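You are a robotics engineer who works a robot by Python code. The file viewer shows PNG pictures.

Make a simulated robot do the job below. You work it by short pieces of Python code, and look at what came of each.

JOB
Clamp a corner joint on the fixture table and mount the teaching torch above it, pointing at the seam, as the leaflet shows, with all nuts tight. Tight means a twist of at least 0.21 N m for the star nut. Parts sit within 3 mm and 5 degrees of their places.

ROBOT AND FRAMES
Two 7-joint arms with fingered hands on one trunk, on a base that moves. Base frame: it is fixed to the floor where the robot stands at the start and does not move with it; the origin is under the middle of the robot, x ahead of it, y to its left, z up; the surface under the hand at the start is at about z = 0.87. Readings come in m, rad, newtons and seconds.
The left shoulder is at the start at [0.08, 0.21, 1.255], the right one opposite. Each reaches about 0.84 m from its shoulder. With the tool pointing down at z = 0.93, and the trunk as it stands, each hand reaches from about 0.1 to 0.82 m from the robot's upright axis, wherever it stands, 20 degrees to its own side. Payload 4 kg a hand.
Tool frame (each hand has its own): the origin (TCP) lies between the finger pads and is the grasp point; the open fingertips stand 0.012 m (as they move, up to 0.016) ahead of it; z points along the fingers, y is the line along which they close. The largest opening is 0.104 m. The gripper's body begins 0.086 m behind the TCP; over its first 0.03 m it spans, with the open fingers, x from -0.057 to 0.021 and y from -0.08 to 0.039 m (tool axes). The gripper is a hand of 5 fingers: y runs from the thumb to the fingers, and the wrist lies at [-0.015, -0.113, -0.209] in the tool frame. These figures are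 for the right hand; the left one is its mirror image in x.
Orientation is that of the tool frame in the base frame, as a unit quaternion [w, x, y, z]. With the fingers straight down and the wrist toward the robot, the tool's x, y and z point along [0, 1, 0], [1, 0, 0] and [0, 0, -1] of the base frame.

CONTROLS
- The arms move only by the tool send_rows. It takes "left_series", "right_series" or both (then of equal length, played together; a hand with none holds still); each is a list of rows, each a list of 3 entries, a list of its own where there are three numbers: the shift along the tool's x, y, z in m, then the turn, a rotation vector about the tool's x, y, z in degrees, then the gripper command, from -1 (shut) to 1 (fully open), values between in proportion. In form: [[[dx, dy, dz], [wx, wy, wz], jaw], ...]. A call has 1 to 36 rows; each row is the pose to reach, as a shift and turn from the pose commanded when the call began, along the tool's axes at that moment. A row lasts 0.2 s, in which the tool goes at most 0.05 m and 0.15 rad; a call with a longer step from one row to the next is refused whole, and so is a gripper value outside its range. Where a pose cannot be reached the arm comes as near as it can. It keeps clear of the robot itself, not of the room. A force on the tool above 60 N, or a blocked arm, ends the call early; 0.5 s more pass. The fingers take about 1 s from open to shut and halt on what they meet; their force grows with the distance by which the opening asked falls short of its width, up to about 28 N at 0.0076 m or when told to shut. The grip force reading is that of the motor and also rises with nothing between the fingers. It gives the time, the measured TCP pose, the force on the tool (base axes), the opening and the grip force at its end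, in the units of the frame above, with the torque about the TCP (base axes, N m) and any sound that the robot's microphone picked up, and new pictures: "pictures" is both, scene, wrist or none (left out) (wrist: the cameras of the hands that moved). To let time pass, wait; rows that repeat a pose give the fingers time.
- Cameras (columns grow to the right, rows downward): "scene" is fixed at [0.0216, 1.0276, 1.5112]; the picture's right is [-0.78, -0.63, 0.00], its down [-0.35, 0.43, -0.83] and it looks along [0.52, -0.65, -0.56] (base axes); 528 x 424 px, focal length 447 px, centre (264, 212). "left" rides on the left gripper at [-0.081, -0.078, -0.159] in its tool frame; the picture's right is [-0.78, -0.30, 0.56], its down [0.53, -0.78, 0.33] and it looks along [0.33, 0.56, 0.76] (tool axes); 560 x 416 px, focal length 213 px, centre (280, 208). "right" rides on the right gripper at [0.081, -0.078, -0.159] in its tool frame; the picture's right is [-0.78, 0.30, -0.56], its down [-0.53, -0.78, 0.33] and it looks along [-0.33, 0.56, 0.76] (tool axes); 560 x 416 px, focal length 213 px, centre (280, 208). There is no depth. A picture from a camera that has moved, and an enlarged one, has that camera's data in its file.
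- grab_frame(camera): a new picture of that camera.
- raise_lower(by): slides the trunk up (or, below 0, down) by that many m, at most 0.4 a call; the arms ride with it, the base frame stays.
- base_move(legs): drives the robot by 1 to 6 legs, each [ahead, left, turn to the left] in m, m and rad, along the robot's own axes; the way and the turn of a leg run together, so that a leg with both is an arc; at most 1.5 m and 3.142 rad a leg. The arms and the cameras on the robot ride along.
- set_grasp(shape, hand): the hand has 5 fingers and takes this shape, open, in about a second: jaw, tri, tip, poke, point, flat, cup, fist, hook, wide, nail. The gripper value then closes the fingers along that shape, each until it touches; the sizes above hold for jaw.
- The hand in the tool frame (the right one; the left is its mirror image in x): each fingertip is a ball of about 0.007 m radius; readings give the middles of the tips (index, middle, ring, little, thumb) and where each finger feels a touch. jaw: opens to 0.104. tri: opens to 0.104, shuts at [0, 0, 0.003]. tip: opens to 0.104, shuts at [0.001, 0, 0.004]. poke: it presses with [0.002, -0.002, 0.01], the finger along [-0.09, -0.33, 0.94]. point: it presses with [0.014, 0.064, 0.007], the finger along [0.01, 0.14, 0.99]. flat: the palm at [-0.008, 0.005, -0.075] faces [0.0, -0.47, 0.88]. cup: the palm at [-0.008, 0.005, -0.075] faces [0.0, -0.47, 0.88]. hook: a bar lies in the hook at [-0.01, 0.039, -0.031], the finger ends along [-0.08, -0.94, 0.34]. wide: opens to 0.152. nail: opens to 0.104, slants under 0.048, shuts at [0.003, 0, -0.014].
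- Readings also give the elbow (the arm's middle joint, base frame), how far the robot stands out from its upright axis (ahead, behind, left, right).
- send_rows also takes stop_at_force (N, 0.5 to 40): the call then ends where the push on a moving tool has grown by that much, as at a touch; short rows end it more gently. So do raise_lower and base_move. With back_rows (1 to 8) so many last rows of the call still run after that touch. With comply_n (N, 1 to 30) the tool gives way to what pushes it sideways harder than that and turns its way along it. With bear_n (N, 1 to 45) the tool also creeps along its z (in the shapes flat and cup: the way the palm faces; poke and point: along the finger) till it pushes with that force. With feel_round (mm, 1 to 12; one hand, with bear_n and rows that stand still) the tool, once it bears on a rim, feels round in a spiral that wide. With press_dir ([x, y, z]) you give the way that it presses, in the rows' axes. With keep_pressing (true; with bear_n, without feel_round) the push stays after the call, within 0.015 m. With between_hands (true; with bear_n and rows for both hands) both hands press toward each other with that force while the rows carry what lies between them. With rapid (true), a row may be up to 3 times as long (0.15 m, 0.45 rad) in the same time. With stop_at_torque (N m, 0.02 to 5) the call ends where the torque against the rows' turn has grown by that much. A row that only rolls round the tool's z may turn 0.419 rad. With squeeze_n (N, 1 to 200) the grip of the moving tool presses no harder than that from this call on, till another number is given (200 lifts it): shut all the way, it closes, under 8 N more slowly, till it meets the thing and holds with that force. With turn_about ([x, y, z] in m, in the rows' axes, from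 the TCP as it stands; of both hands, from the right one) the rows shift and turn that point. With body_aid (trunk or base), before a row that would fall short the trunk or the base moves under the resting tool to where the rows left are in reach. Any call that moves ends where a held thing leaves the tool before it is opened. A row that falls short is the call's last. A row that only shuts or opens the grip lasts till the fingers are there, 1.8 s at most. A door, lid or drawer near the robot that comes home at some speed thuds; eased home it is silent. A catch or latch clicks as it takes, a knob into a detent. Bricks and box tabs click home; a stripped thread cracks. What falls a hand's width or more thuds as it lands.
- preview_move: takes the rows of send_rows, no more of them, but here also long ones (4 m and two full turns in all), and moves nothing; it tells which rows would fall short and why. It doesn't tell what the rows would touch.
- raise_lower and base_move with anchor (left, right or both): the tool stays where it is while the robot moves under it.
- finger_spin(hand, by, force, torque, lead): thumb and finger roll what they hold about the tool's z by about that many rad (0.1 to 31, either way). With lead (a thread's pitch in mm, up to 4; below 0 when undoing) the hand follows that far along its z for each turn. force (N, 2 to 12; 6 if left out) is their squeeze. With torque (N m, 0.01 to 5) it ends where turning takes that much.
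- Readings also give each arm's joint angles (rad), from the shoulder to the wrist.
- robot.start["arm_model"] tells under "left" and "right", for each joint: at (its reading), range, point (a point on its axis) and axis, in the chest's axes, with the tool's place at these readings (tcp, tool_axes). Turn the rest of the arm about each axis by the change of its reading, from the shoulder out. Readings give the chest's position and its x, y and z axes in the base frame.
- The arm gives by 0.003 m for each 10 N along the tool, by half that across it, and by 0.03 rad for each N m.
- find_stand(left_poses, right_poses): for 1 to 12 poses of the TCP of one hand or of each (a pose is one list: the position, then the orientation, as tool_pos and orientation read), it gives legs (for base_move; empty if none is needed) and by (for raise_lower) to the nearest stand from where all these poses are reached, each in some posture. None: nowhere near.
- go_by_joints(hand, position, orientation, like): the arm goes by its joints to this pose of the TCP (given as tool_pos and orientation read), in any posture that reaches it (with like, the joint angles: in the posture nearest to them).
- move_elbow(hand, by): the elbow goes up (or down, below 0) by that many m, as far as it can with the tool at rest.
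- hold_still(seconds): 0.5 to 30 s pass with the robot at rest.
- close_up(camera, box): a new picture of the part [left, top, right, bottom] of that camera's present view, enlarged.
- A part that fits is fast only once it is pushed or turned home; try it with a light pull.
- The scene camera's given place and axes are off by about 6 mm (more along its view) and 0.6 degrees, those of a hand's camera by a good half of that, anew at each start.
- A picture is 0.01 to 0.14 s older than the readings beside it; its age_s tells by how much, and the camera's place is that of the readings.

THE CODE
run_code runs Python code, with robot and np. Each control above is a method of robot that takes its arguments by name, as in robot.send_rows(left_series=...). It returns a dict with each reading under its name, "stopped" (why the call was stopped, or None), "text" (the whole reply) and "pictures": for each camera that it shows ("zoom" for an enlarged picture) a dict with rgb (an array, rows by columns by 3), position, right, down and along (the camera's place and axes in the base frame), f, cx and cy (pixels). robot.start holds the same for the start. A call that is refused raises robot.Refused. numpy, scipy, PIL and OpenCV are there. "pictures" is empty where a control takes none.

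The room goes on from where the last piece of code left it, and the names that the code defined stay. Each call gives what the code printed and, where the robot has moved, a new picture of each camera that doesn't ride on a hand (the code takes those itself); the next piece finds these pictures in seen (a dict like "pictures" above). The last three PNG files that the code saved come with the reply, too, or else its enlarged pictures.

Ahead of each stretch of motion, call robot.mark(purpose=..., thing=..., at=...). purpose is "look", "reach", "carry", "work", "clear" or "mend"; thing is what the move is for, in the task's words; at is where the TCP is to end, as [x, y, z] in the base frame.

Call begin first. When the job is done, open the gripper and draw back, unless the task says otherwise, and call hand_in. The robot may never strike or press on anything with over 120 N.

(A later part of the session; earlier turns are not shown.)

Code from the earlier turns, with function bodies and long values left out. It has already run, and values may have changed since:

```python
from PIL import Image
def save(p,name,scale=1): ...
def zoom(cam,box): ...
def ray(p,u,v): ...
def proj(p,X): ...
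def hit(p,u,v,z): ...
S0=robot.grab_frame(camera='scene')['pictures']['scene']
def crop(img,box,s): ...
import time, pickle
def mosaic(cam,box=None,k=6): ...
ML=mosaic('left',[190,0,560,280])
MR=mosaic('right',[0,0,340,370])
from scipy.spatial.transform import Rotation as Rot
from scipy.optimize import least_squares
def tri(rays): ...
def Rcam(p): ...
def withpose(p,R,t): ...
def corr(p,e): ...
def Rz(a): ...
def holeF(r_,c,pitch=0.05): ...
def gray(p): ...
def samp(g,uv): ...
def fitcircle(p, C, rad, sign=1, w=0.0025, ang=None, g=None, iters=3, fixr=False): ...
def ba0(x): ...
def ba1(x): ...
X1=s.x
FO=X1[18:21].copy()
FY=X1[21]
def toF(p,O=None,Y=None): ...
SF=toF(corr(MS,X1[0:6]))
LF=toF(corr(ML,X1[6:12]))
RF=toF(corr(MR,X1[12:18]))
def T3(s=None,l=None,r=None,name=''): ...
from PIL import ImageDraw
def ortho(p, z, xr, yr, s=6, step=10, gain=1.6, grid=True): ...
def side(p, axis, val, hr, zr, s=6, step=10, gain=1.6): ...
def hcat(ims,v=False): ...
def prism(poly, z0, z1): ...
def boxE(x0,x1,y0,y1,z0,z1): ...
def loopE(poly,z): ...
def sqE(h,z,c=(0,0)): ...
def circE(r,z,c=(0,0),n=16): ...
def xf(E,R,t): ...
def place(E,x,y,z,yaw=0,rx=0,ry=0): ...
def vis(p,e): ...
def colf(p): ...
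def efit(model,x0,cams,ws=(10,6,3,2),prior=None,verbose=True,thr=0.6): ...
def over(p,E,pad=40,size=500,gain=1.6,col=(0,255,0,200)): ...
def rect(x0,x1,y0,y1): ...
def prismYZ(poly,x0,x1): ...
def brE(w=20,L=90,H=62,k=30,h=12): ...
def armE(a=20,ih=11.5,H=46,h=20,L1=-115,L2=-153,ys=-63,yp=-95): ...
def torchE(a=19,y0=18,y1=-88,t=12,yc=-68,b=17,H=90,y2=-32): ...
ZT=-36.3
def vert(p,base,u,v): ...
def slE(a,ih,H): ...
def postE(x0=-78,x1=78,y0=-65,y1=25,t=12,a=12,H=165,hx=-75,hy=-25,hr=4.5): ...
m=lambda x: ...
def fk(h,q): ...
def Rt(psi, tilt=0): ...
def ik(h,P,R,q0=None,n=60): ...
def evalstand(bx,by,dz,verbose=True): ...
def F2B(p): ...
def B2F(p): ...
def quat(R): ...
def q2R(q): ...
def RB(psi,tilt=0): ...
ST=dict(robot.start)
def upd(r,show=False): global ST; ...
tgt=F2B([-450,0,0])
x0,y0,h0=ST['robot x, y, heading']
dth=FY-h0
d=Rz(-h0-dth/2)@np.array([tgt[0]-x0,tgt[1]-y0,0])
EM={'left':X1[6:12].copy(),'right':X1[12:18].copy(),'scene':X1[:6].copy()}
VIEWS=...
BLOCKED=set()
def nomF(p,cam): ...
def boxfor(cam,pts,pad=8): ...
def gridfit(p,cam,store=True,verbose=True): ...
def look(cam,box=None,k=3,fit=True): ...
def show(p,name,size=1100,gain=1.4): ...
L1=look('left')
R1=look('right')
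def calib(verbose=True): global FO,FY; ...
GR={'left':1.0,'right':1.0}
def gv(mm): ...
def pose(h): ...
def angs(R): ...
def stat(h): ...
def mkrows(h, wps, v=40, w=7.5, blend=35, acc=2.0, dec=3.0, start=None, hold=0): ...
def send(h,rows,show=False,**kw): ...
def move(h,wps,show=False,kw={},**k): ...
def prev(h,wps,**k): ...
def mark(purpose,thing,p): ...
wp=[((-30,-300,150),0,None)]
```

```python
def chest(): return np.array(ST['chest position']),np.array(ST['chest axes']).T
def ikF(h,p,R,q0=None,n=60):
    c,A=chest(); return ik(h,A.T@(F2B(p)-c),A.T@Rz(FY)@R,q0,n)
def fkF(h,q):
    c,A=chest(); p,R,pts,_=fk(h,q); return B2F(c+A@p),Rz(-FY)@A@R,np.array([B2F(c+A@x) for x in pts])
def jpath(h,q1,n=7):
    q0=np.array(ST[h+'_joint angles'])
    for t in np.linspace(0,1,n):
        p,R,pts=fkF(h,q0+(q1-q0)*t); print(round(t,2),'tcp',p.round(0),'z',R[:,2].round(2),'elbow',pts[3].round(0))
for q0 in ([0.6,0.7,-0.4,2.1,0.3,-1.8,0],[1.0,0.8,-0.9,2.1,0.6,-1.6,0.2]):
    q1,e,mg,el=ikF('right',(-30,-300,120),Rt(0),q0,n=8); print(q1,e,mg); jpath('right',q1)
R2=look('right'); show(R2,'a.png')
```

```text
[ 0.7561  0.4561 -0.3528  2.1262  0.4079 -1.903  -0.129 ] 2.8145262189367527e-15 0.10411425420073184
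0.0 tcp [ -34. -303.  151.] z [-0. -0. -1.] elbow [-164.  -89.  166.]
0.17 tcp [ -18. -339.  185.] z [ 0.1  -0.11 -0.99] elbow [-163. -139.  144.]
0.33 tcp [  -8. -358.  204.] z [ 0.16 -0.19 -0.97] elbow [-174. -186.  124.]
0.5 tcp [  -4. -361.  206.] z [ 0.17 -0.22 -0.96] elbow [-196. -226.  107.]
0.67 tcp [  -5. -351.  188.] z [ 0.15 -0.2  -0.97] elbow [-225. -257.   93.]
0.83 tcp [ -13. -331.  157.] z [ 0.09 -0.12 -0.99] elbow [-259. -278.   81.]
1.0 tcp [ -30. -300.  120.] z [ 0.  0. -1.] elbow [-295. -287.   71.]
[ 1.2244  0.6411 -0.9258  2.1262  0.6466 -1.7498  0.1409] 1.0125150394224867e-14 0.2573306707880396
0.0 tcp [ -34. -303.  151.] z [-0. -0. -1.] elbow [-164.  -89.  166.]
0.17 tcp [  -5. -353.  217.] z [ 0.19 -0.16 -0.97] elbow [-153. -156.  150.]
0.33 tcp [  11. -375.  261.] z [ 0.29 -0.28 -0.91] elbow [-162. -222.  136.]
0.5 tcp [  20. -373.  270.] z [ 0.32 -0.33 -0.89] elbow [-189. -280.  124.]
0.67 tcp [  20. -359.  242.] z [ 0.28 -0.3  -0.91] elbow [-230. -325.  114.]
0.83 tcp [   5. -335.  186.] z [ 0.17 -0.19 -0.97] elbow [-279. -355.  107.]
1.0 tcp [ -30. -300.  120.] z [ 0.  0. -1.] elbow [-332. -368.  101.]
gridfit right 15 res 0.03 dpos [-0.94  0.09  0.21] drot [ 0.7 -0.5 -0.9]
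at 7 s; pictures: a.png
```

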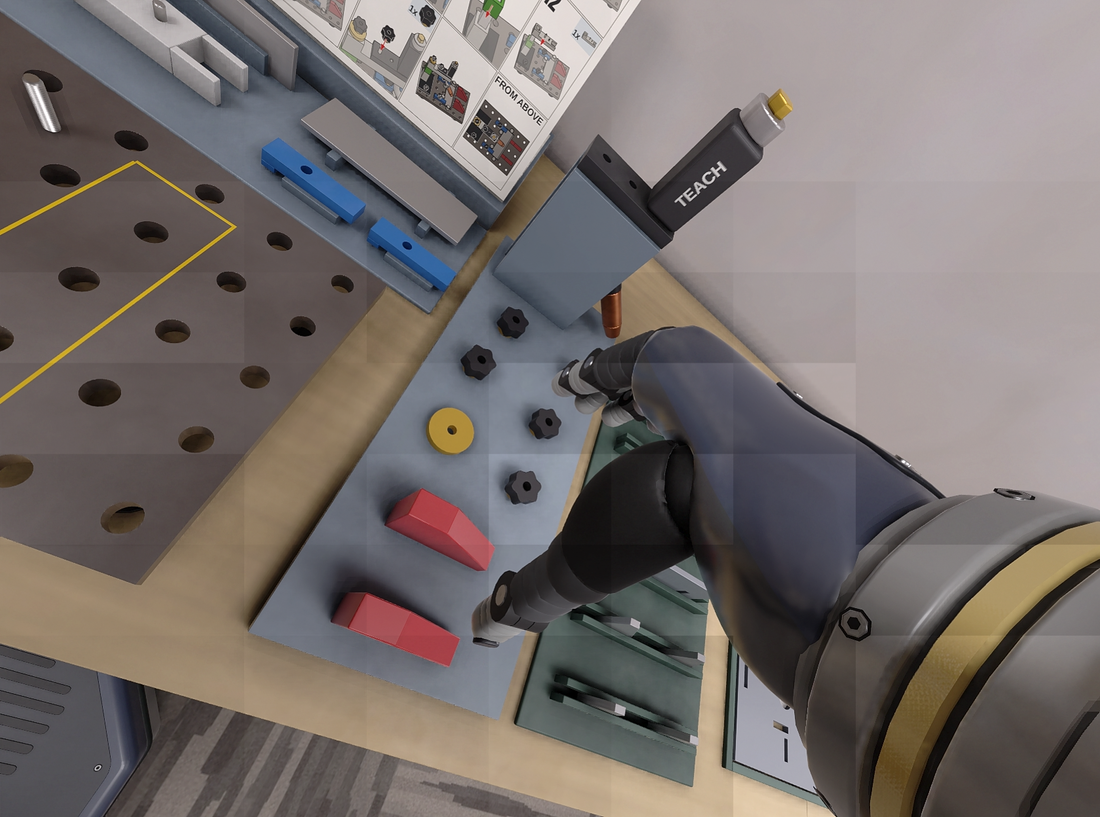

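```python
def gbj(h,p,R,like):
    r=upd(robot.go_by_joints(hand=h,position=[float(a) for a in F2B(p)],orientation=quat(Rz(FY)@R),like=[float(a) for a in like]))
    stat(h); print(ST[h+'_joint angles'],'elbow',B2F(ST[h+'_elbow']).round(0)); return r
calib()
mark('reach','red bracket (elbow out of the left hand\'s way)',(-30,-300,120))
gbj('right',(-30,-300,120),Rt(0),q1)
ql,e,mg,el=ikF('left',(-25,310,110),Rt(0)); print(ql,mg); jpath('left',ql)
```

```text
F [0.5611 0.3683 0.9061] 0.07393011359221908 L [ 0.0003 -0.0007  0.0018 -0.0128 -0.0084 -0.0047] R [ 0.0004  0.0002 -0.0014  0.0067 -0.0016 -0.0051]
rms [0.49 0.55 0.36 0.52 0.79 0.7 ]
[[-0.5 -0.2  0.5  0.4 -0.4 -0.7]
 [-0.6 -0.9 -0.3 -0.9 -1.3 -1.1]
 [ 0.   0.2 -0.4 -0.1  0.1 -0.6]
 [ 0.5 -0.  -0.1 -0.4  0.3  0.6]]
right F [ -30.6 -300.4  120.2] yaw,tilt,roll [-0.  -0.1  0.1] f [0.6 0.4 0.5] tq [-0.01 -0.03  0.  ] w 103.7 gf 0.0 t 11.3
[1.267, 0.67, -0.974, 2.126, 0.681, -1.724, 0.164] elbow [-337. -378.  107.]
[ 1.4161  0.8201 -1.2292  2.1164  0.7593 -1.5604  0.3162] 0.4467624631251881
0.0 tcp [-175.  386.  259.] z [-0. -0. -1.] elbow [-430.  478.  215.]
0.17 tcp [-230.  352.  118.] z [-0.23 -0.45 -0.86] elbow [-517.  378.  142.]
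0.33 tcp [-213.  244.   60.] z [-0.19 -0.77 -0.61] elbow [-513.  264.   89.]
0.5 tcp [-126.  167.   93.] z [-0.08 -0.87 -0.49] elbow [-437.  203.   57.]
0.67 tcp [-44. 158. 157.] z [ 0.04 -0.79 -0.62] elbow [-346.  229.   51.]
0.83 tcp [ -2. 204. 174.] z [ 0.13 -0.48 -0.87] elbow [-306.  326.   78.]
1.0 tcp [-25. 310. 110.] z [-0. -0. -1.] elbow [-356.  431.  141.]
at 11 s; pictures: scene
```

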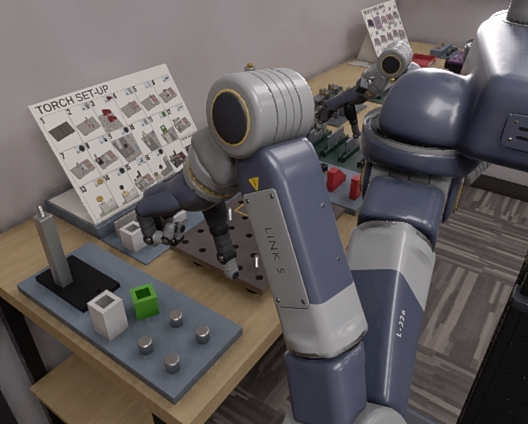

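```python
mark('reach','locating pin',(-25,310,110))
try:
    gbj('left',(-25,310,110),Rt(0),ql)
    L2=look('left'); show(L2,'a.png'); calib()
except robot.Refused as e: print(e)
```

```text
it found no way there; nothing moved
at 11 s; pictures: scene
```

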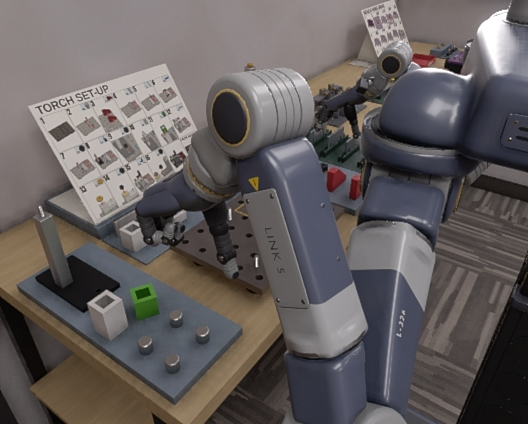

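```python
def prevw(h,wps):
    p0,R0=pose(h); rows=[]
    for wp in wps:
        R=Rt(wp[1]) if np.isscalar(wp[1]) else wp[1]
        rows.append([[float(a)/1000 for a in R0.T@(np.array(wp[0])-p0)],[float(a) for a in Rot.from_matrix(R0.T@R).as_rotvec(degrees=True)],GR[h]])
    r=robot.preview_move(**{h+'_series':rows}); print(r['text']); return r
r=prevw('left',[((-25,310,110),0),((-25,310,-22),0),((-25,310,70),0),((100,-50,70),-30),((100,-50,14),-30)])
print(r.keys())
r=prevw('left',[((-25,310,110),0),((-25,310,-22),0),((-25,310,70),0),((-100,-50,70),-30),((-100,-50,14),-30)])
r=prevw('left',[((-25,310,110),0),((295,100,70),0),((295,100,-18),0)])
```

```text
left hand would fall short: row 4, 5 (row 4: joint 1 at its end (1 is at the shoulder); short by 0.305 m and 0.436 rad; another posture of the arm reaches the last pose; with body_aid the robot looks for a place from which the rows are in reach)
left fingertips at the last pose, as now bent (base frame): [[0.712, 0.293, 0.918], [0.72, 0.308, 0.917], [0.667, 0.351, 0.976], [0.671, 0.362, 0.983], [0.609, 0.351, 0.919]]
dict_keys(['stopped', 'text', 'left hand would fall short', 'left fingertips at the last pose, as now bent (base frame)', 'pictures'])
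left hand would fall short: row 4, 5 (row 4: joint 1 at its end (1 is at the shoulder); short by 0.242 m and 0.349 rad; another posture of the arm reaches the last pose; with body_aid the robot looks for a place from which the rows are in reach)
left fingertips at the last pose, as now bent (base frame): [[0.512, 0.278, 0.917], [0.52, 0.293, 0.916], [0.468, 0.336, 0.975], [0.471, 0.348, 0.982], [0.409, 0.337, 0.918]]
left hand would fall short: row 2, 3 (row 2: joint 1, 2 at its end (1 is at the shoulder); short by 0.331 m and 0.0 rad; another posture of the arm reaches the last pose; with body_aid the robot looks for a place from which the rows are in reach)
left fingertips at the last pose, as now bent (base frame): [[0.905, 0.485, 0.886], [0.905, 0.502, 0.885], [0.837, 0.513, 0.944], [0.835, 0.525, 0.951], [0.787, 0.485, 0.887]]
at 11 s; pictures: scene
```

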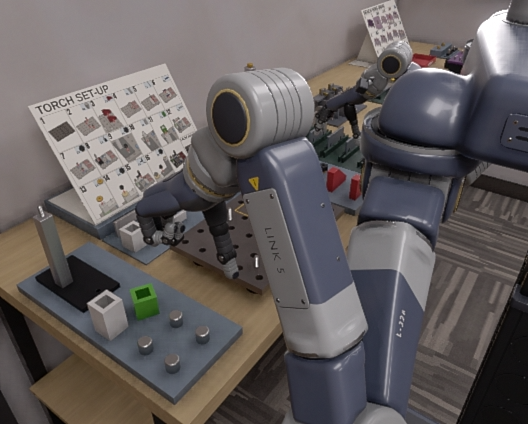

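```python
q0=np.array(ST['left_joint angles']); res=[]
for tgt in [(-25,310,110),(-90,385,110),(-25,385,110),(-90,310,110),(-25,310,70),(-90,385,60)]:
  for psi in (0,-30,30):
    for qi in ([0.2,0.6,0.3,2.1,0,-1.9,-0.4],[0.6,0.5,-0.3,2.1,0.3,-1.8,0],[1.0,0.6,-0.8,2.1,0.6,-1.6,0.2],[1.4,0.85,-1.2,2.1,0.8,-1.5,0.3],[1.5,1.3,-1.4,2.1,1.2,-1.5,0.5]):
        q1,e,mg,el=ikF('left',tgt,Rt(psi),qi,n=8)
        if e>1e-3: continue
        P=np.array([fkF('left',q0+(q1-q0)*t)[0] for t in np.linspace(0,1,13)])
        a,b=P[0],P[-1]; u=np.clip((P-a)@(b-a)/((b-a)@(b-a)),0,1); dev=np.linalg.norm(P-(a+u[:,None]*(b-a)),axis=1).max()
        res.append((round(dev),round(P[:,2].min()),tgt,psi,q1.round(2),round(mg,2)))
res.sort(key=lambda r:r[0])
for r_ in res[:25]: print(r_)
```

```text
(148, -2, (-90, 385, 60), 30, array([ 0.18,  0.11,  0.46,  2.22,  0.03, -1.68, -0.12]), np.float64(0.33))
(161, 67, (-90, 310, 110), 0, array([ 1.7 ,  0.73, -1.33,  2.32,  0.79, -1.62,  0.23]), np.float64(0.16))
(161, 3, (-90, 385, 60), 0, array([ 0.36,  0.23,  0.53,  2.11,  0.39, -1.85, -0.7 ]), np.float64(0.15))
(163, 83, (-90, 310, 110), -30, array([ 1.71,  0.84, -1.26,  2.14,  1.24, -1.54, -0.32]), np.float64(0.15))
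(169, 17, (-90, 310, 110), 30, array([-0.  ,  0.22,  0.3 ,  2.38, -0.21, -1.95,  0.07]), np.float64(0.06))
(173, 15, (-90, 385, 110), 30, array([ 0.22,  0.32,  0.44,  2.27, -0.04, -1.92, -0.19]), np.float64(0.09))
(179, 77, (-25, 310, 110), -30, array([ 1.46,  0.93, -1.21,  1.94,  1.21, -1.45, -0.27]), np.float64(0.41))
(181, 51, (-90, 310, 110), 30, array([ 1.47,  0.71, -1.38,  2.38,  0.36, -1.89,  0.84]), np.float64(0.12))
(182, 55, (-90, 310, 110), -30, array([ 1.4 ,  0.51, -0.8 ,  2.14,  1.  , -1.89, -0.48]), np.float64(0.12))
(183, 65, (-25, 310, 70), -30, array([ 1.52,  0.84, -1.31,  1.92,  1.13, -1.38, -0.34]), np.float64(0.34))
(187, -7, (-25, 310, 70), 0, array([ 0.11,  0.27,  0.37,  2.09,  0.2 , -1.76, -0.4 ]), np.float64(0.25))
(188, 47, (-25, 310, 70), 0, array([ 1.52,  0.71, -1.37,  2.09,  0.66, -1.45,  0.25]), np.float64(0.35))
(189, 69, (-90, 385, 110), 0, array([ 1.82,  0.78, -1.22,  2.15,  0.97, -1.55, -0.01]), np.float64(0.05))
(190, 81, (-90, 385, 110), -30, array([ 1.77,  0.91, -1.18,  1.94,  1.37, -1.56, -0.55]), np.float64(0.09))
(191, -21, (-25, 310, 70), 30, array([-0.05,  0.23,  0.28,  2.13, -0.23, -1.72,  0.17]), np.float64(0.29))
(192, 61, (-25, 310, 110), 0, array([ 1.42,  0.83, -1.24,  2.12,  0.77, -1.55,  0.33]), np.float64(0.44))
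(193, 27, (-90, 310, 110), 0, array([ 0.8 ,  0.26, -0.24,  2.32,  0.41, -1.97, -0.26]), np.float64(0.04))
(194, 39, (-90, 310, 110), 0, array([ 1.36,  0.37, -0.86,  2.32,  0.57, -1.87, -0.08]), np.float64(0.14))
(194, 0, (-90, 385, 60), 0, array([ 0.97,  0.2 , -0.14,  2.11,  0.5 , -1.8 , -0.57]), np.float64(0.21))
(194, 60, (-90, 385, 60), -30, array([ 1.86,  0.81, -1.32,  1.9 ,  1.28, -1.47, -0.66]), np.float64(0.01))
(194, -17, (-90, 385, 60), 30, array([ 0.83,  0.1 , -0.22,  2.22,  0.07, -1.68, -0.05]), np.float64(0.33))
(200, -4, (-25, 310, 70), -30, array([ 0.27,  0.4 ,  0.37,  1.92,  0.48, -1.96, -0.88]), np.float64(0.04))
(200, 8, (-90, 385, 60), -30, array([ 1.03,  0.36, -0.15,  1.9 ,  0.77, -1.99, -0.97]), np.float64(0.01))
(201, 6, (-90, 310, 110), 30, array([ 0.63,  0.23, -0.36,  2.38, -0.1 , -1.97,  0.22]), np.float64(0.04))
(202, 33, (-90, 385, 60), -30, array([ 1.54,  0.47, -0.78,  1.9 ,  0.99, -1.82, -0.82]), np.float64(0.19))
at 11 s; pictures: none, as the robot has not moved
```

```python
mark('reach','locating pin',(-90,310,110))
try:
    gbj('left',(-90,310,110),Rt(-30),[1.71,0.84,-1.26,2.14,1.24,-1.54,-0.32])
    L2=look('left'); show(L2,'a.png'); calib()
except robot.Refused as e: print(e)
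```

```text
it found no way there; nothing moved
at 11 s; pictures: scene
```

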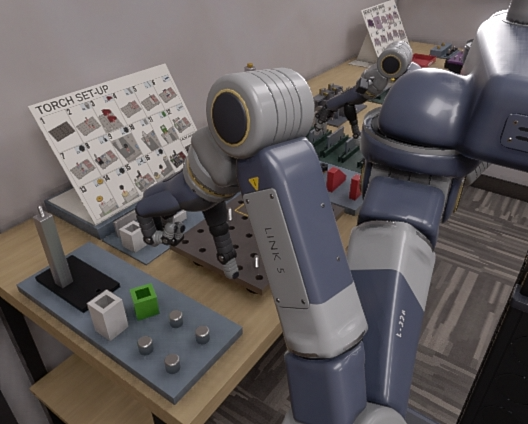

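```python
cands=[]
for tgt in [(-90,310,110),(-25,310,110),(-90,385,110),(-90,310,150),(-25,310,150),(-90,310,70),(-25,310,70)]:
  for psi in (-30,0,-60):
    for qi in ([1.4,0.85,-1.2,2.1,0.8,-1.5,0.3],[1.5,1.3,-1.4,2.1,1.2,-1.5,0.5],[1.0,0.6,-0.8,2.1,0.6,-1.6,0.2],[0.6,0.5,-0.3,2.1,0.3,-1.8,0]):
        q1,e,mg,el=ikF('left',tgt,Rt(psi),qi,n=8)
        if e<1e-3 and mg>0.05: cands.append((tgt,psi,q1))
print(len(cands)); t=time.time()
for i,(tgt,psi,q1) in enumerate(cands):
    mark('reach','locating pin',tgt)
    try:
        gbj('left',tgt,Rt(psi),q1); print('ok',i,tgt,psi,q1); break
    except robot.Refused as e: print(i,tgt,psi,q1.round(1),str(e)[:30],round(time.time()-t))
    if time.time()-t>100: break
```

```text
57
0 (-90, 310, 110) -30 [ 1.7  0.8 -1.3  2.1  1.2 -1.5 -0.3] it found no way there; nothing 2
1 (-90, 310, 110) -30 [ 1.8  1.1 -1.5  2.1  1.4 -1.3 -0.2] it found no way there; nothing 4
2 (-90, 310, 110) -30 [ 1.4  0.5 -0.8  2.1  1.  -1.9 -0.5] it found no way there; nothing 6
3 (-90, 310, 110) 0 [ 1.7  0.7 -1.3  2.3  0.8 -1.6  0.2] it found no way there; nothing 8
4 (-90, 310, 110) 0 [ 1.8  1.1 -1.6  2.3  0.9 -1.3  0.5] it found no way there; nothing 10
5 (-90, 310, 110) 0 [ 1.4  0.4 -0.9  2.3  0.6 -1.9 -0.1] it found no way there; nothing 12
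6 (-90, 310, 110) -60 [ 1.6  1.  -1.2  1.9  1.6 -1.6 -0.8] it found no way there; nothing 14
7 (-90, 310, 110) -60 [ 1.6  1.2 -1.4  1.9  1.7 -1.4 -0.8] it found no way there; nothing 16
8 (-25, 310, 110) -30 [ 1.5  0.9 -1.2  1.9  1.2 -1.5 -0.3] it found no way there; nothing 18
9 (-25, 310, 110) -30 [ 1.5  1.2 -1.4  1.9  1.4 -1.2 -0.2] it found no way there; nothing 20
10 (-25, 310, 110) -30 [ 1.2  0.7 -0.8  1.9  1.  -1.7 -0.4] it found no way there; nothing 22
11 (-25, 310, 110) -30 [ 0.8  0.5 -0.3  1.9  0.7 -2.  -0.6] it found no way there; nothing 24
12 (-25, 310, 110) 0 [ 1.4  0.8 -1.2  2.1  0.8 -1.5  0.3] it found no way there; nothing 27
13 (-25, 310, 110) 0 [ 1.5  1.2 -1.5  2.1  0.9 -1.3  0.6] it found no way there; nothing 29
14 (-25, 310, 110) 0 [ 1.2  0.5 -0.8  2.1  0.6 -1.8  0.1] it found no way there; nothing 31
left F [-25.7 308.4 109.9] yaw,tilt,roll [0.1 0.1 0.1] f [-0.3  0.  -0.7] tq [-0.01  0.02 -0.01] w 102.3 gf 0.1 t 16.9
[0.67, 0.408, -0.267, 2.131, 0.349, -1.883, -0.166] elbow [-297.  286.   64.]
ok 15 (-25, 310, 110) 0 [ 0.6947  0.4057 -0.2888  2.1164  0.3586 -1.8673 -0.1677]
at 17 s; pictures: scene
```

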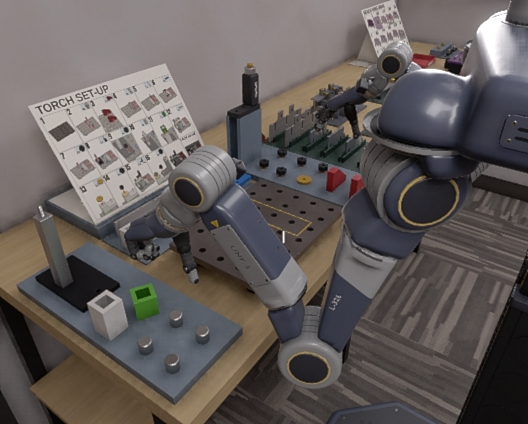

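```python
mark('reach','locating pin (elbow up, clear of the bench)',(-25,310,110))
r=upd(robot.move_elbow(hand='left',by=0.08)); stat('left'); print(ST['left_joint angles'],B2F(ST['left_elbow']).round(0))
L2=look('left'); show(L2,'a.png'); 
for v in VIEWS[:2]: v['w']=0.3
calib()
```

```text
left F [-25.9 310.2 110.2] yaw,tilt,roll [ 0.1 -0.1  0.1] f [ 0.8 -1.  -0.6] tq [0.01 0.04 0.02] w 102.3 gf 0.1 t 18.7
[1.415, 0.827, -1.232, 2.129, 0.759, -1.567, 0.332] [-358.  436.  141.]
gridfit left 11 res 0.04 dpos [ 1.34 -0.02 -0.8 ] drot [-0.6  0.8 -2.3]
F [0.5605 0.3681 0.9062] 0.07458483316418024 L [ 0.0003 -0.0007  0.002  -0.013  -0.0076 -0.0039] R [ 0.0005  0.0008 -0.0019  0.0071 -0.0018 -0.0052]
rms [0.33 0.38 0.38 0.48 0.31 1.18]
[[ 0.3 -0.8 -0.6 -1.  -0.4 -2.5]
 [-0.1  0.1 -0.2  0.1  0.  -1. ]
 [ 0.2 -0.   0.1 -0.3  0.2  0.2]
 [-0.6  0.4  0.7  0.5  0.1  0.9]]
at 19 s; pictures: scene, a.png
```

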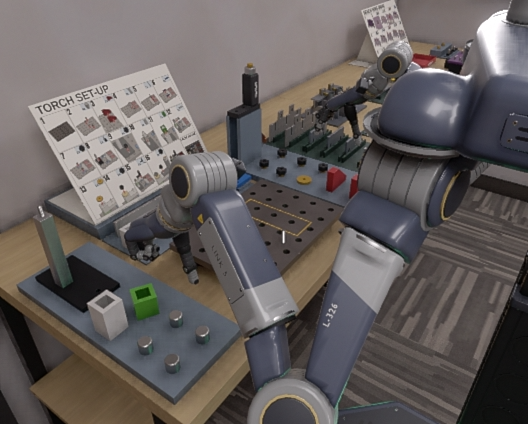

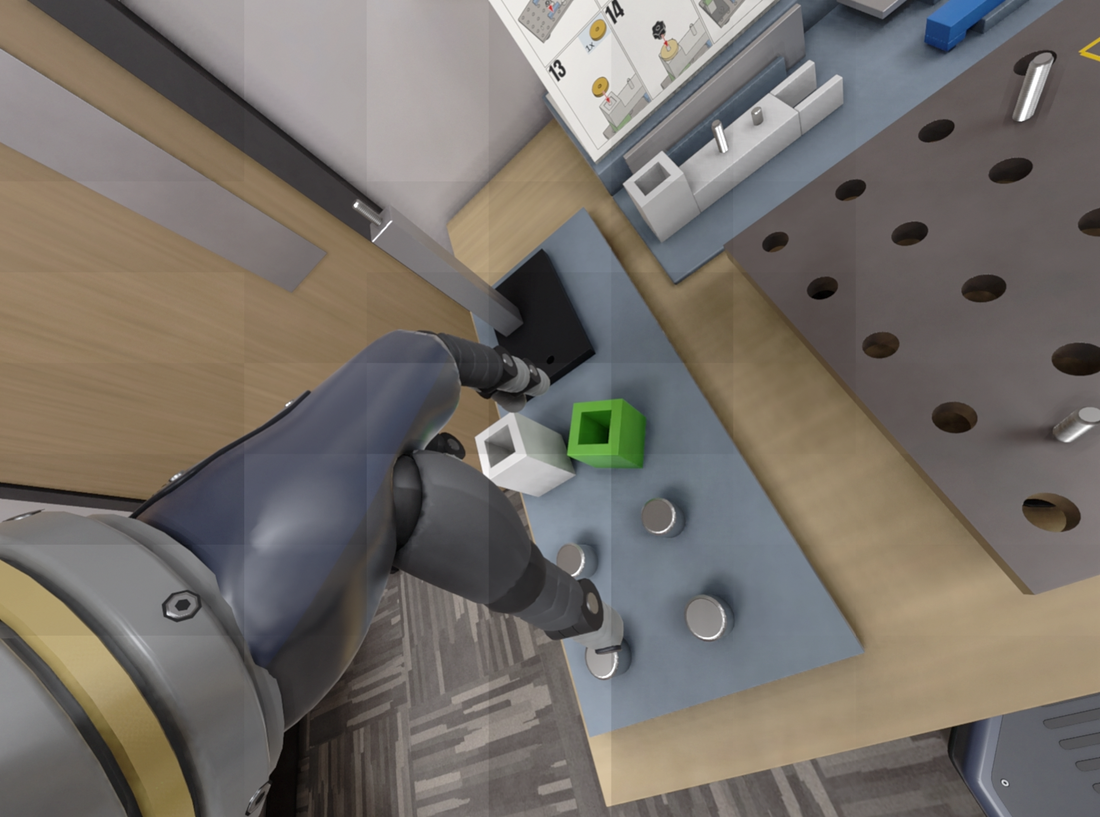

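```python
SCN=dict(R=Rcam(SF),t=np.array(SF['position']))
def slook(pts=None,box=None,k=6,pad=10):
    if box is None:
        f=withpose(S0,SCN['R'],SCN['t']); uv=proj(f,np.array(pts,float).reshape(-1,3)/1000)
        lo=uv.min(0)-pad;hi=uv.max(0)+pad; c=(lo+hi)/2; hw=np.maximum((hi-lo)/2,[264/k,212/k])
        box=[int(max(0,c[0]-hw[0])),int(max(0,c[1]-hw[1])),int(min(528,c[0]+hw[0])),int(min(424,c[1]+hw[1]))]
    return withpose(mosaic('scene',box,k),SCN['R'],SCN['t'])
def tips(h):
    p,R=pose(h); return np.array(ST[h+'_fingertips'])@R.T*1000+p
def drawpts(p,P,rad=7,size=900,gain=1.8):
    im=show(p,None,size,gain); s=im.width/p['rgb'].shape[1]; d=ImageDraw.Draw(im)
    for X in P:
        u=proj(p,np.array(X)/1000)*s; rr=rad/1000*p['f']/((np.array(X)/1000-p['position'])@p['along'])*s
        d.ellipse([u[0]-rr,u[1]-rr,u[0]+rr,u[1]+rr],outline=(0,255,0))
    return im
s1=slook(box=[115,190,215,290]); 
hcat([drawpts(s1,tips('left')),drawpts(L2,tips('left'),size=1100).crop((350,250,750,750))]).save('a.png')
```

```text
at 19 s; pictures: a.png
```

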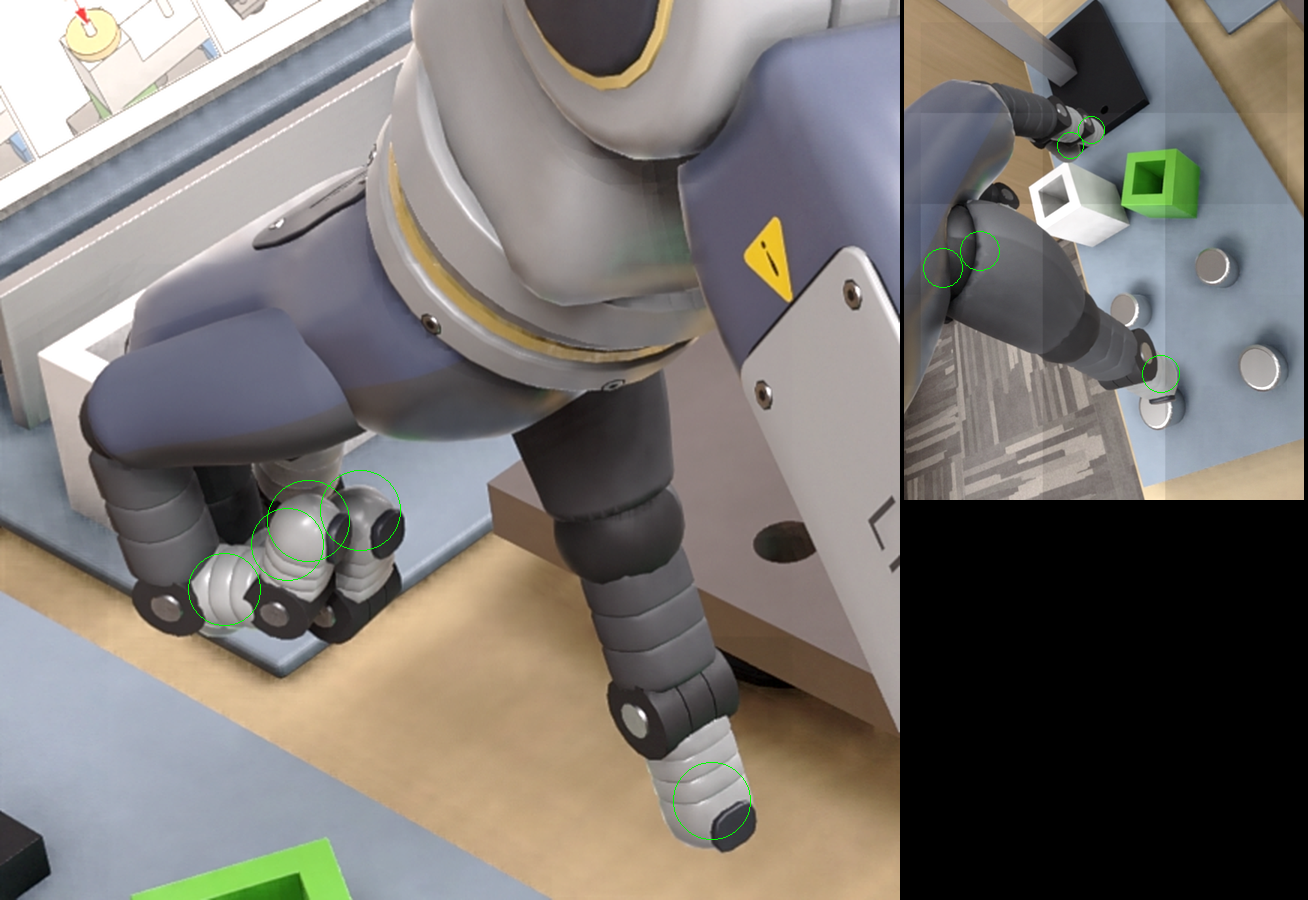

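```python
mark('reach','locating pin',(-25,310,-20))
r=move('left',[((-25,310,40),0,gv(36))])
print(ST['left_fingertips'])
s1=slook(box=[125,215,225,315]); L3=look('left',box=[180,130,400,380],k=4,fit=False)
hcat([drawpts(s1,tips('left'),size=800),drawpts(L3,tips('left'),size=800)]).save('a.png')
```

```text
| left joints allow a turn about the tool's z of: [3.491, -1.047]
left F [-24.3 310.5  39.9] yaw,tilt,roll [ 0.   0.1 -0.1] f [ 0.7 -0.6 -0.2] tq [-0.02  0.01  0.01] w 37.6 gf 0.1 t 20.3
[[-0.0072, 0.0244, 0.0046], [0.0091, 0.0241, 0.0035], [0.0247, -0.0067, -0.0555], [0.0364, -0.0074, -0.0624], [0.0001, -0.0263, 0.003]]
at 20 s; pictures: scene, a.png
```

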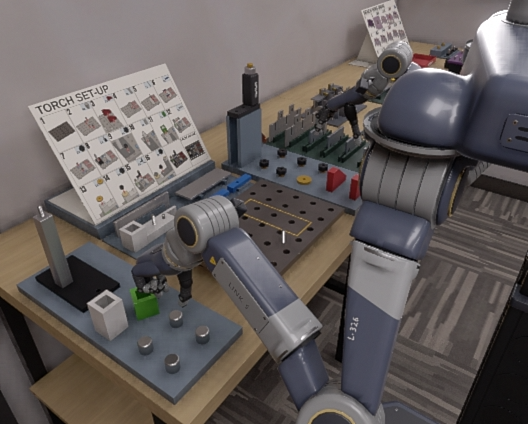

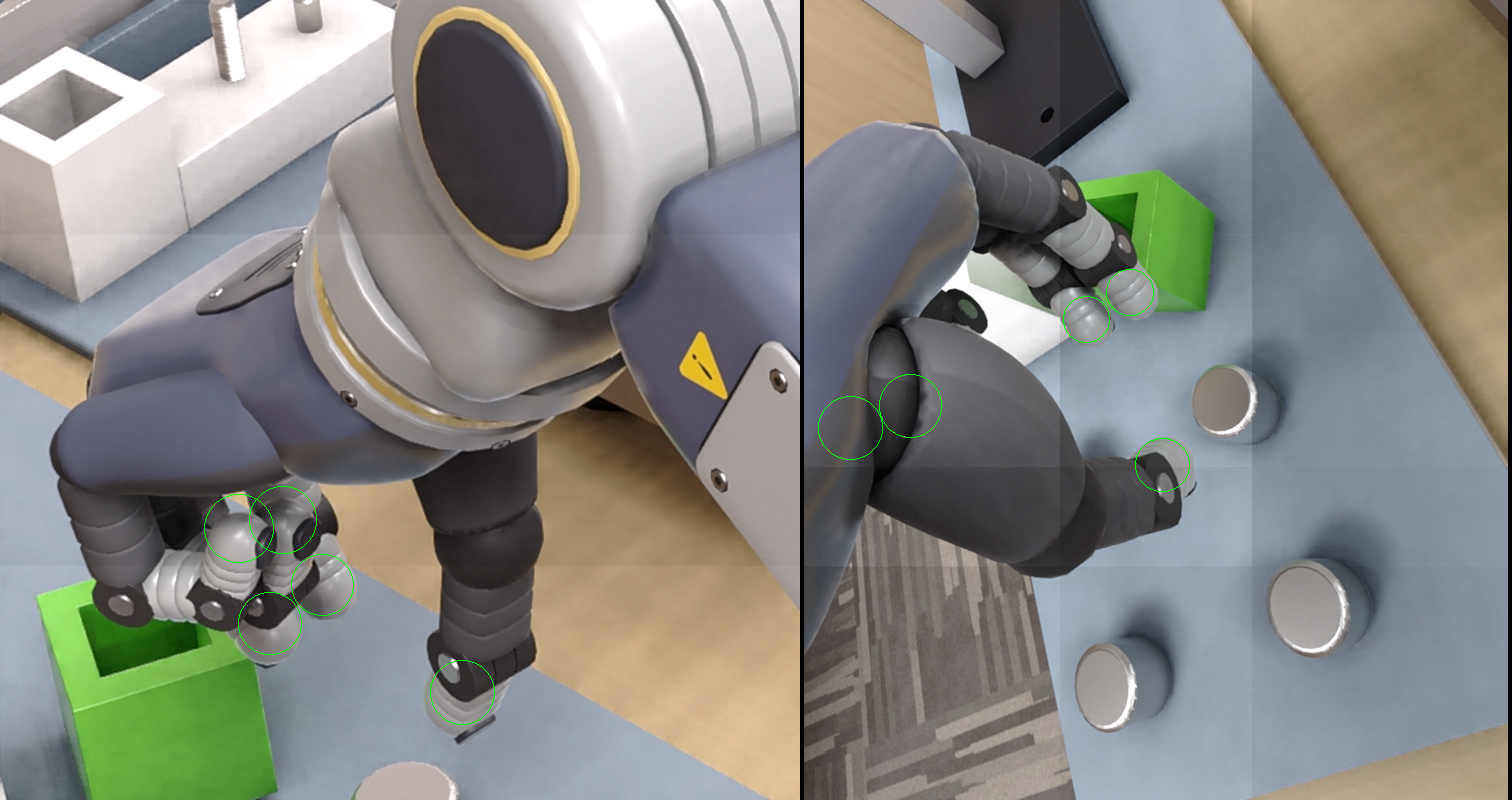

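```python
def toolpt(h,p,u,v,size,xt):
    s=max(p['rgb'].shape[:2])/size; P,R=pose(h)
    o=R.T@(np.array(p['position'])*1000-P); d=R.T@ray(p,u*s,v*s); return (o+d*(xt-o[0])/d[0]).round(1)
print('idx DIP',toolpt('left',L3,1122-804,247,800,-14.5),'PIP',toolpt('left',L3,1069-804,190,800,-15))
print('little PIP',toolpt('left',s1,121,605,800,49),'DIP',toolpt('left',s1,212,611,800,46),'ring DIP',toolpt('left',s1,257,607,800,33))
print('thumb IP',toolpt('left',s1,449,668,800,8),'thumb tip',toolpt('left',s1,462,706,800,0))
print('ring PIP',toolpt('left',L3,968-804,307,800,20))
```

```text
idx DIP [-14.5  32.7  -5.4] PIP [-15.   43.8 -26.3]
little PIP [ 49.   19.6 -36. ] DIP [ 46.   -6.6 -46.4] ring DIP [ 33.   -4.1 -36. ]
thumb IP [  8.  -32.2 -14.1] thumb tip [  0.  -25.4   7.8]
ring PIP [ 20.   23.  -35.8]
at 20 s; pictures: none, as the robot has not moved
```

```python
def tcp_for(P,psi,off):  # TCP so that tool point off (mm) is at P
    R=Rt(psi) if np.isscalar(psi) else psi
    return np.array(P,float)-R@np.array(off,float)
def grip(h,g=-1,sq=15,n=1,**kw):
    return send(h,[[[0,0,0],[0,0,0],float(g)]]*n,squeeze_n=sq,**kw)
P=tcp_for((-25,310,-19),-40,(0.7,0,0))
r=move('left',[(P+[0,0,35],-38),(P,-40)],v=25,blend=12)
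s1=slook([[-25,310,0]]); L3=look('left',box=[200,170,386,350],k=3,fit=False)
hcat([drawpts(s1,tips('left'),size=600),drawpts(L3,tips('left'),size=600)]).save('a.png')
```

```text
| left joints allow a turn about the tool's z of: [2.793, -2.094]
left F [-26.3 308.1 -20.4] yaw,tilt,roll [-40.   -0.   -0.3] f [-0.1  0.  -0.4] tq [-0.02  0.   -0.02] w 36.6 gf 0.0 t 22.6
at 23 s; pictures: scene, a.png
```

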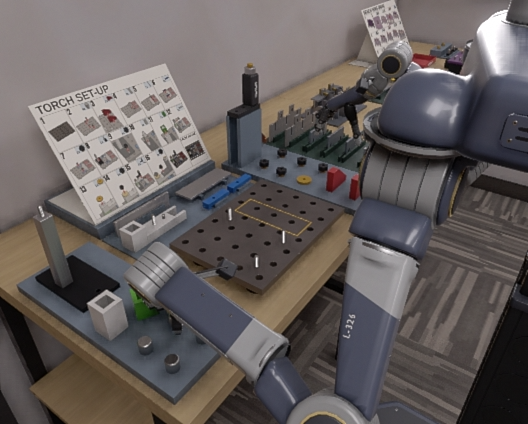

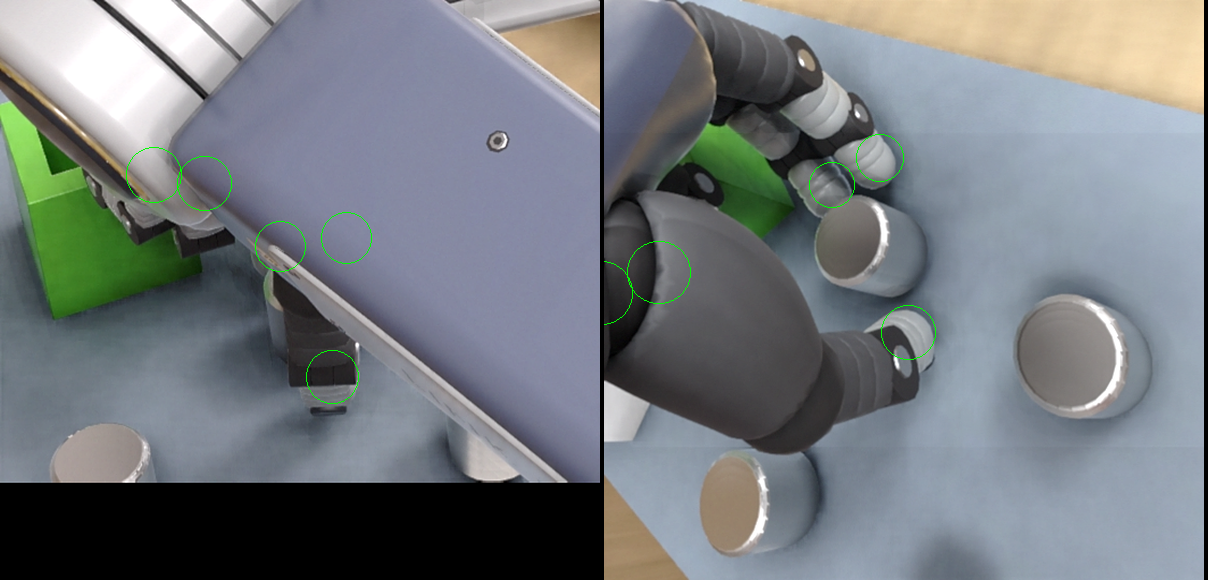

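```python
r=robot.grab_frame(camera='left'); print(r.keys()); print(r['text'])
def mountof(h,p,st):
    R=q2R(st[h+'_orientation']); return R.T@Rcam(p), R.T@(np.array(p['position'])-st[h+'_tool_pos'])
print(mountof('left',ML,robot.start),mountof('right',MR,robot.start)); print(mountof('left',r['pictures']['left'],ST)); print(mountof('left',L2['nom'],ST))
m=lambda x: place(circE(10.3,0),*x[:3])
for c in [(-25,310),(-90,310),(-90,385)]:
    C,rad,e=fitcircle(L3,np.r_[c,ZT]/1000,0.012,ang=(-200,-100) if c[0]==-25 else (-150,-40),w=0.003,fixr=True,sign=0); print(C*1000,rad,e)
hcat([ortho(L3,-12.3,(-110,0),(285,405),s=6),ortho(L2,-12.3,(-110,0),(285,405),s=6)]).save('a.png')
```

```text
dict_keys(['stopped', 'text', 'taken', 'pictures'])
taken
(array([[-0.7756,  0.5343,  0.3361],
       [-0.2961, -0.7782,  0.5538],
       [ 0.5575,  0.33  ,  0.7618]]), array([-0.0814, -0.0774, -0.158 ])) (array([[-0.7769, -0.5337, -0.3341],
       [ 0.2944, -0.7769,  0.5566],
       [-0.5566,  0.334 ,  0.7606]]), array([ 0.082 , -0.0784, -0.1576]))
(array([[-0.776 ,  0.5347,  0.3345],
       [-0.295 , -0.7765,  0.5568],
       [ 0.5575,  0.3333,  0.7603]]), array([-0.0819, -0.0799, -0.1597]))
(array([[-0.7801, -0.0917,  0.6189],
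       [ 0.2742, -0.9392,  0.2065],
       [ 0.5623,  0.3308,  0.7579]]), array([-0.1115, -0.0083, -0.2891]))
[-25.2025 311.0768 -36.3   ] 0.012 0.45192037776262733
[-89.0066 309.6523 -36.3   ] 0.012 0.22724684693522806
[-92.9057 386.9547 -36.3   ] 0.012 0.371913290729429
at 23 s; pictures: a.png
```

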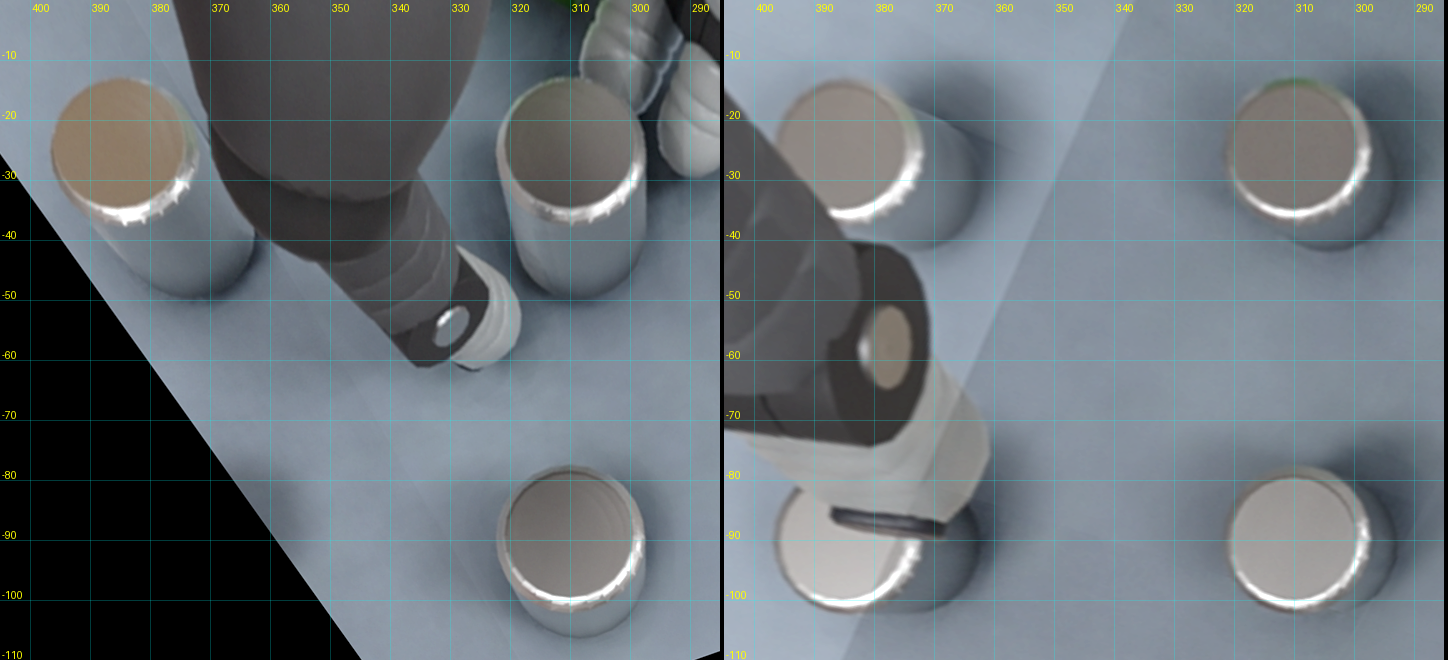

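```python
MIR=np.diag([-1,1,1.])
MS_=[mountof('left',ML,robot.start)]
a,b=mountof('right',MR,robot.start); MS_.append((MIR@a@MIR,MIR@b))
MS_.append(mountof('left',r['pictures']['left'],ST))
CP={}
def mount(h):
    R=Rot.from_matrix(np.array([m_[0] for m_ in MS_])).mean().as_matrix(); t=np.median([m_[1] for m_ in MS_]+[np.array([-.081,-.078,-.159])]*2,axis=0)
    return (R,t) if h=='left' else (MIR@R@MIR,MIR@t)
def refresh(h,add=True):
    p=robot.grab_frame(camera=h)['pictures'][h]; CP[h]={k:v for k,v in p.items() if k!='rgb'}
    a,b=mountof(h,p,ST)
    if add: MS_.append((a,b) if h=='left' else (MIR@a@MIR,MIR@b))
    return p
def pose_rd(h): return B2F(ST[h+'_tool_pos']), Rz(-FY)@q2R(ST[h+'_orientation'])
def pose(h):
    Rm,tm=mount(h); R=Rcam(CP[h])@Rm.T
    return B2F(np.array(CP[h]['position'])-R@tm), Rz(-FY)@R
def stat(h):
    refresh(h); p,R=pose(h); print(h,'F',p.round(1),'rd',(pose_rd(h)[0]-p).round(1),'ypr',angs(R).round(1),'f',(Rz(-FY)@ST[h+'_force']).round(1),'tq',(Rz(-FY)@ST[h+'_wrist_torque']).round(2),'w',round(ST[h+'_grip_width']*1000,1),'gf',ST[h+'_gripper_force'],'t',ST['t'])
stat('left'); stat('right')
r=grip('left',-1,15,show=True)
```

```text
left F [-27.7 308.9 -19.6] rd [ 1.4 -0.8 -0.8] ypr [-40.    0.   -0.3] f [-0.1  0.  -0.4] tq [-0.02  0.   -0.02] w 36.6 gf 0.0 t 22.6
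right F [ -29.4 -300.   119.3] rd [-0.1 -0.3  1. ] ypr [ 0.2 -0.1  0.1] f [-0.2 -0.4  1.2] tq [-0.01  0.   -0.03] w 103.7 gf 0.0 t 22.6
t: 23.9
left_tool_pos: [0.5125, 0.6743, 0.8864]
left_orientation: [0.0, 0.89, 0.456, -0.002]
left_force: [-0.1, -0.2, 0.7]
left_mean force: [0.44, 0.02, 0.19]
left_wrist_torque: [-0.01, 0.04, 0.01]
left_grip_width: 0.0208
left_gripper_force: 10.4
left_shape: tri
left_fingertips: [[-0.0088, 0.0161, 0.004], [0.0086, 0.0172, 0.0037], [0.0256, -0.0073, -0.0581], [0.0359, -0.0074, -0.0648], [-0.0016, -0.0162, 0.0015]]
left_touch: [[-0.0048, 0.0124, 0.0035], [0.0064, 0.0125, 0.0049], -, -, [0.0002, -0.0103, 0.0017]]
left_joint angles: [1.609, 0.757, -1.531, 1.742, 1.166, -1.21, -0.686]
left_elbow: [0.1347, 0.7611, 1.0345]
right_tool_pos: [0.5535, 0.0665, 1.0264]
right_orientation: [-0.001, 0.679, 0.734, -0.001]
right_force: [0.3, 0.1, -1.0]
right_mean force: [0.15, -0.12, -0.07]
right_wrist_torque: [0.02, 0.0, -0.02]
right_grip_width: 0.1037
right_gripper_force: 0.1
right_shape: jaw
right_fingertips: [[0.0054, 0.0581, 0.0034], [-0.0106, 0.0592, 0.0039], [-0.0279, 0.0592, -0.0003], [-0.0431, 0.0562, -0.0193], [-0.0005, -0.0595, 0.0026]]
right_joint angles: [1.269, 0.672, -0.972, 2.126, 0.682, -1.728, 0.162]
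right_elbow: [0.2517, -0.0364, 1.0144]
left joints allow a turn about the tool's z of: [2.793, -2.094]
trunk travel left (down, up): [-0.63, 0.21]
robot x, y, heading: [0.1119, 0.3431, 0.064]
stands out: [0.501, 0.27, 0.48, 0.453]
chest position: [0.1119, 0.3426, 1.2553]
chest axes: [[0.9977, 0.0682, -0.0017], [-0.0682, 0.9977, -0.0001], [0.0017, 0.0002, 1.0]]
left F [-25.5 308.3 -20.1] rd [0.5 0.6 0.3] ypr [-40.1  -0.1  -0.3] f [-0.1 -0.2  0.7] tq [-0.01  0.04  0.01] w 20.8 gf 10.4 t 23.9
at 24 s; pictures: scene
```

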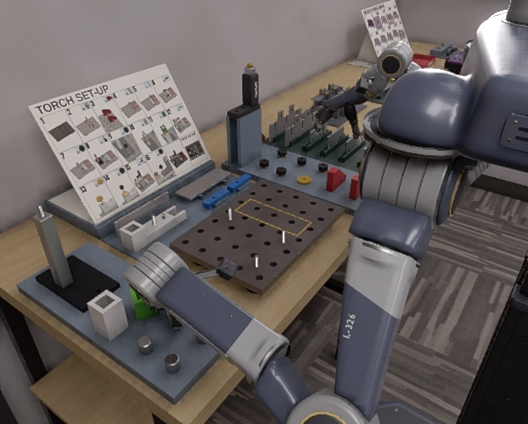

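```python
EST={}
def meas(h):
    Rm,tm=mount(h); R=Rcam(CP[h])@Rm.T; pc=np.array(CP[h]['position'])-R@tm
    R2=q2R(ST[h+'_orientation'])
    return (pc+np.array(ST[h+'_tool_pos']))/2, Rot.from_matrix(np.array([R,R2])).mean().as_matrix()
def pose(h): 
    p,R=EST[h]; return B2F(p),Rz(-FY)@R
def stat(h,pred=None):
    refresh(h); p,R=meas(h); inn=''
    if pred is not None:
        d=p-pred[0]; inn='inn %s'%(Rz(-FY)@d*1000).round(1)
        if np.linalg.norm(d)<0.003:
            p=pred[0]+0.5*d; R=Rot.from_matrix(np.array([R,pred[1]])).mean().as_matrix()
    EST[h]=(p,R); p,R=pose(h)
    f=ST.get(h+'_mean force') or ST[h+'_force']
    print(h,'F',p.round(1),inn,'ypr',angs(R).round(1),'f',(Rz(-FY)@f).round(1),'tq',(Rz(-FY)@ST[h+'_wrist_torque']).round(2),'w',round(ST[h+'_grip_width']*1000,1),'gf',ST[h+'_gripper_force'],'t',ST['t'])
def upd(r,show=False):
    for k in [k for k in ST if k.endswith('mean force') or k.endswith('_touch')]: del ST[k]
    ST.update({k:v for k,v in r.items() if k not in('pictures',)})
    if show: print(r['text'])
    elif r.get('stopped'): print('STOPPED',r['stopped'])
    return r
def extra(r):
    ex=[l for l in r['text'].split('\n') if not any(l.startswith(k) for k in('t:','left_','right_','trunk','robot x','stands','chest','left joints allow','right joints allow'))]
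    if ex: print('  |',' '.join(ex))
def send(h,rows,show=False,**kw):
    p,R=EST[h]; pred=(p+R@np.array(rows[-1][0]),R@Rot.from_rotvec(rows[-1][1],degrees=True).as_matrix())
    r=upd(robot.send_rows(**{h+'_series':rows},**kw),show); GR[h]=rows[-1][2]
    if not show: extra(r)
    stat(h,None if (r['stopped'] or 'bear_n' in kw or 'comply_n' in kw) else pred); return r
def arm(h): print('  q',ST[h+'_joint angles'],'elbow',B2F(ST[h+'_elbow']).round(0),'touch',ST.get(h+'_touch'))
stat('left');stat('right')
p,_=pose('left')
wp=[((p[0],p[1],80),-40),((100,-50,80),-30),((100,-50,45),-30)]
prev('left',wp)
mark('carry','locating pin',(100,-50,17))
r=move('left',wp,blend=[40,25]); arm('left')
L3=look('left'); show(L3,'a.png')
```

```text
left F [-25.3 308.6 -19.9]  ypr [-40.   -0.1  -0.2] f [ 0.4 -0.   0.2] tq [-0.01  0.04  0.01] w 20.8 gf 10.4 t 23.9
right F [ -29.4 -300.2  119.9]  ypr [ 0.2 -0.1  0. ] f [ 0.1 -0.1 -0.1] tq [ 0.02 -0.   -0.02] w 103.7 gf 0.1 t 23.9
15 every row is in reach
left fingertips at the last pose, as now bent (base frame): [[0.674, 0.311, 0.948], [0.683, 0.326, 0.948], [0.668, 0.351, 1.01], [0.672, 0.361, 1.016], [0.649, 0.332, 0.95]]
left F [ 99.8 -49.9  45.4] inn [-0.4  0.2  0.8] ypr [-30.    0.1   0.1] f [ 0.3 -0.5 -1.1] tq [-0.04  0.01  0.01] w 19.2 gf 14.8 t 28.0
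  q [0.197, 1.052, -1.265, 1.395, 0.646, -1.189, 0.586] elbow [-123.  286.  193.] touch [[-0.0063, 0.0111, 0.0032], [0.0072, 0.0131, 0.0045], None, None, [0.0003, -0.0111, 0.0021]]
gridfit left 16 res 0.04 dpos [-0.84  0.83 -0.01] drot [ 1.1 -2.5  2.7]
at 28 s; pictures: scene, a.png
```

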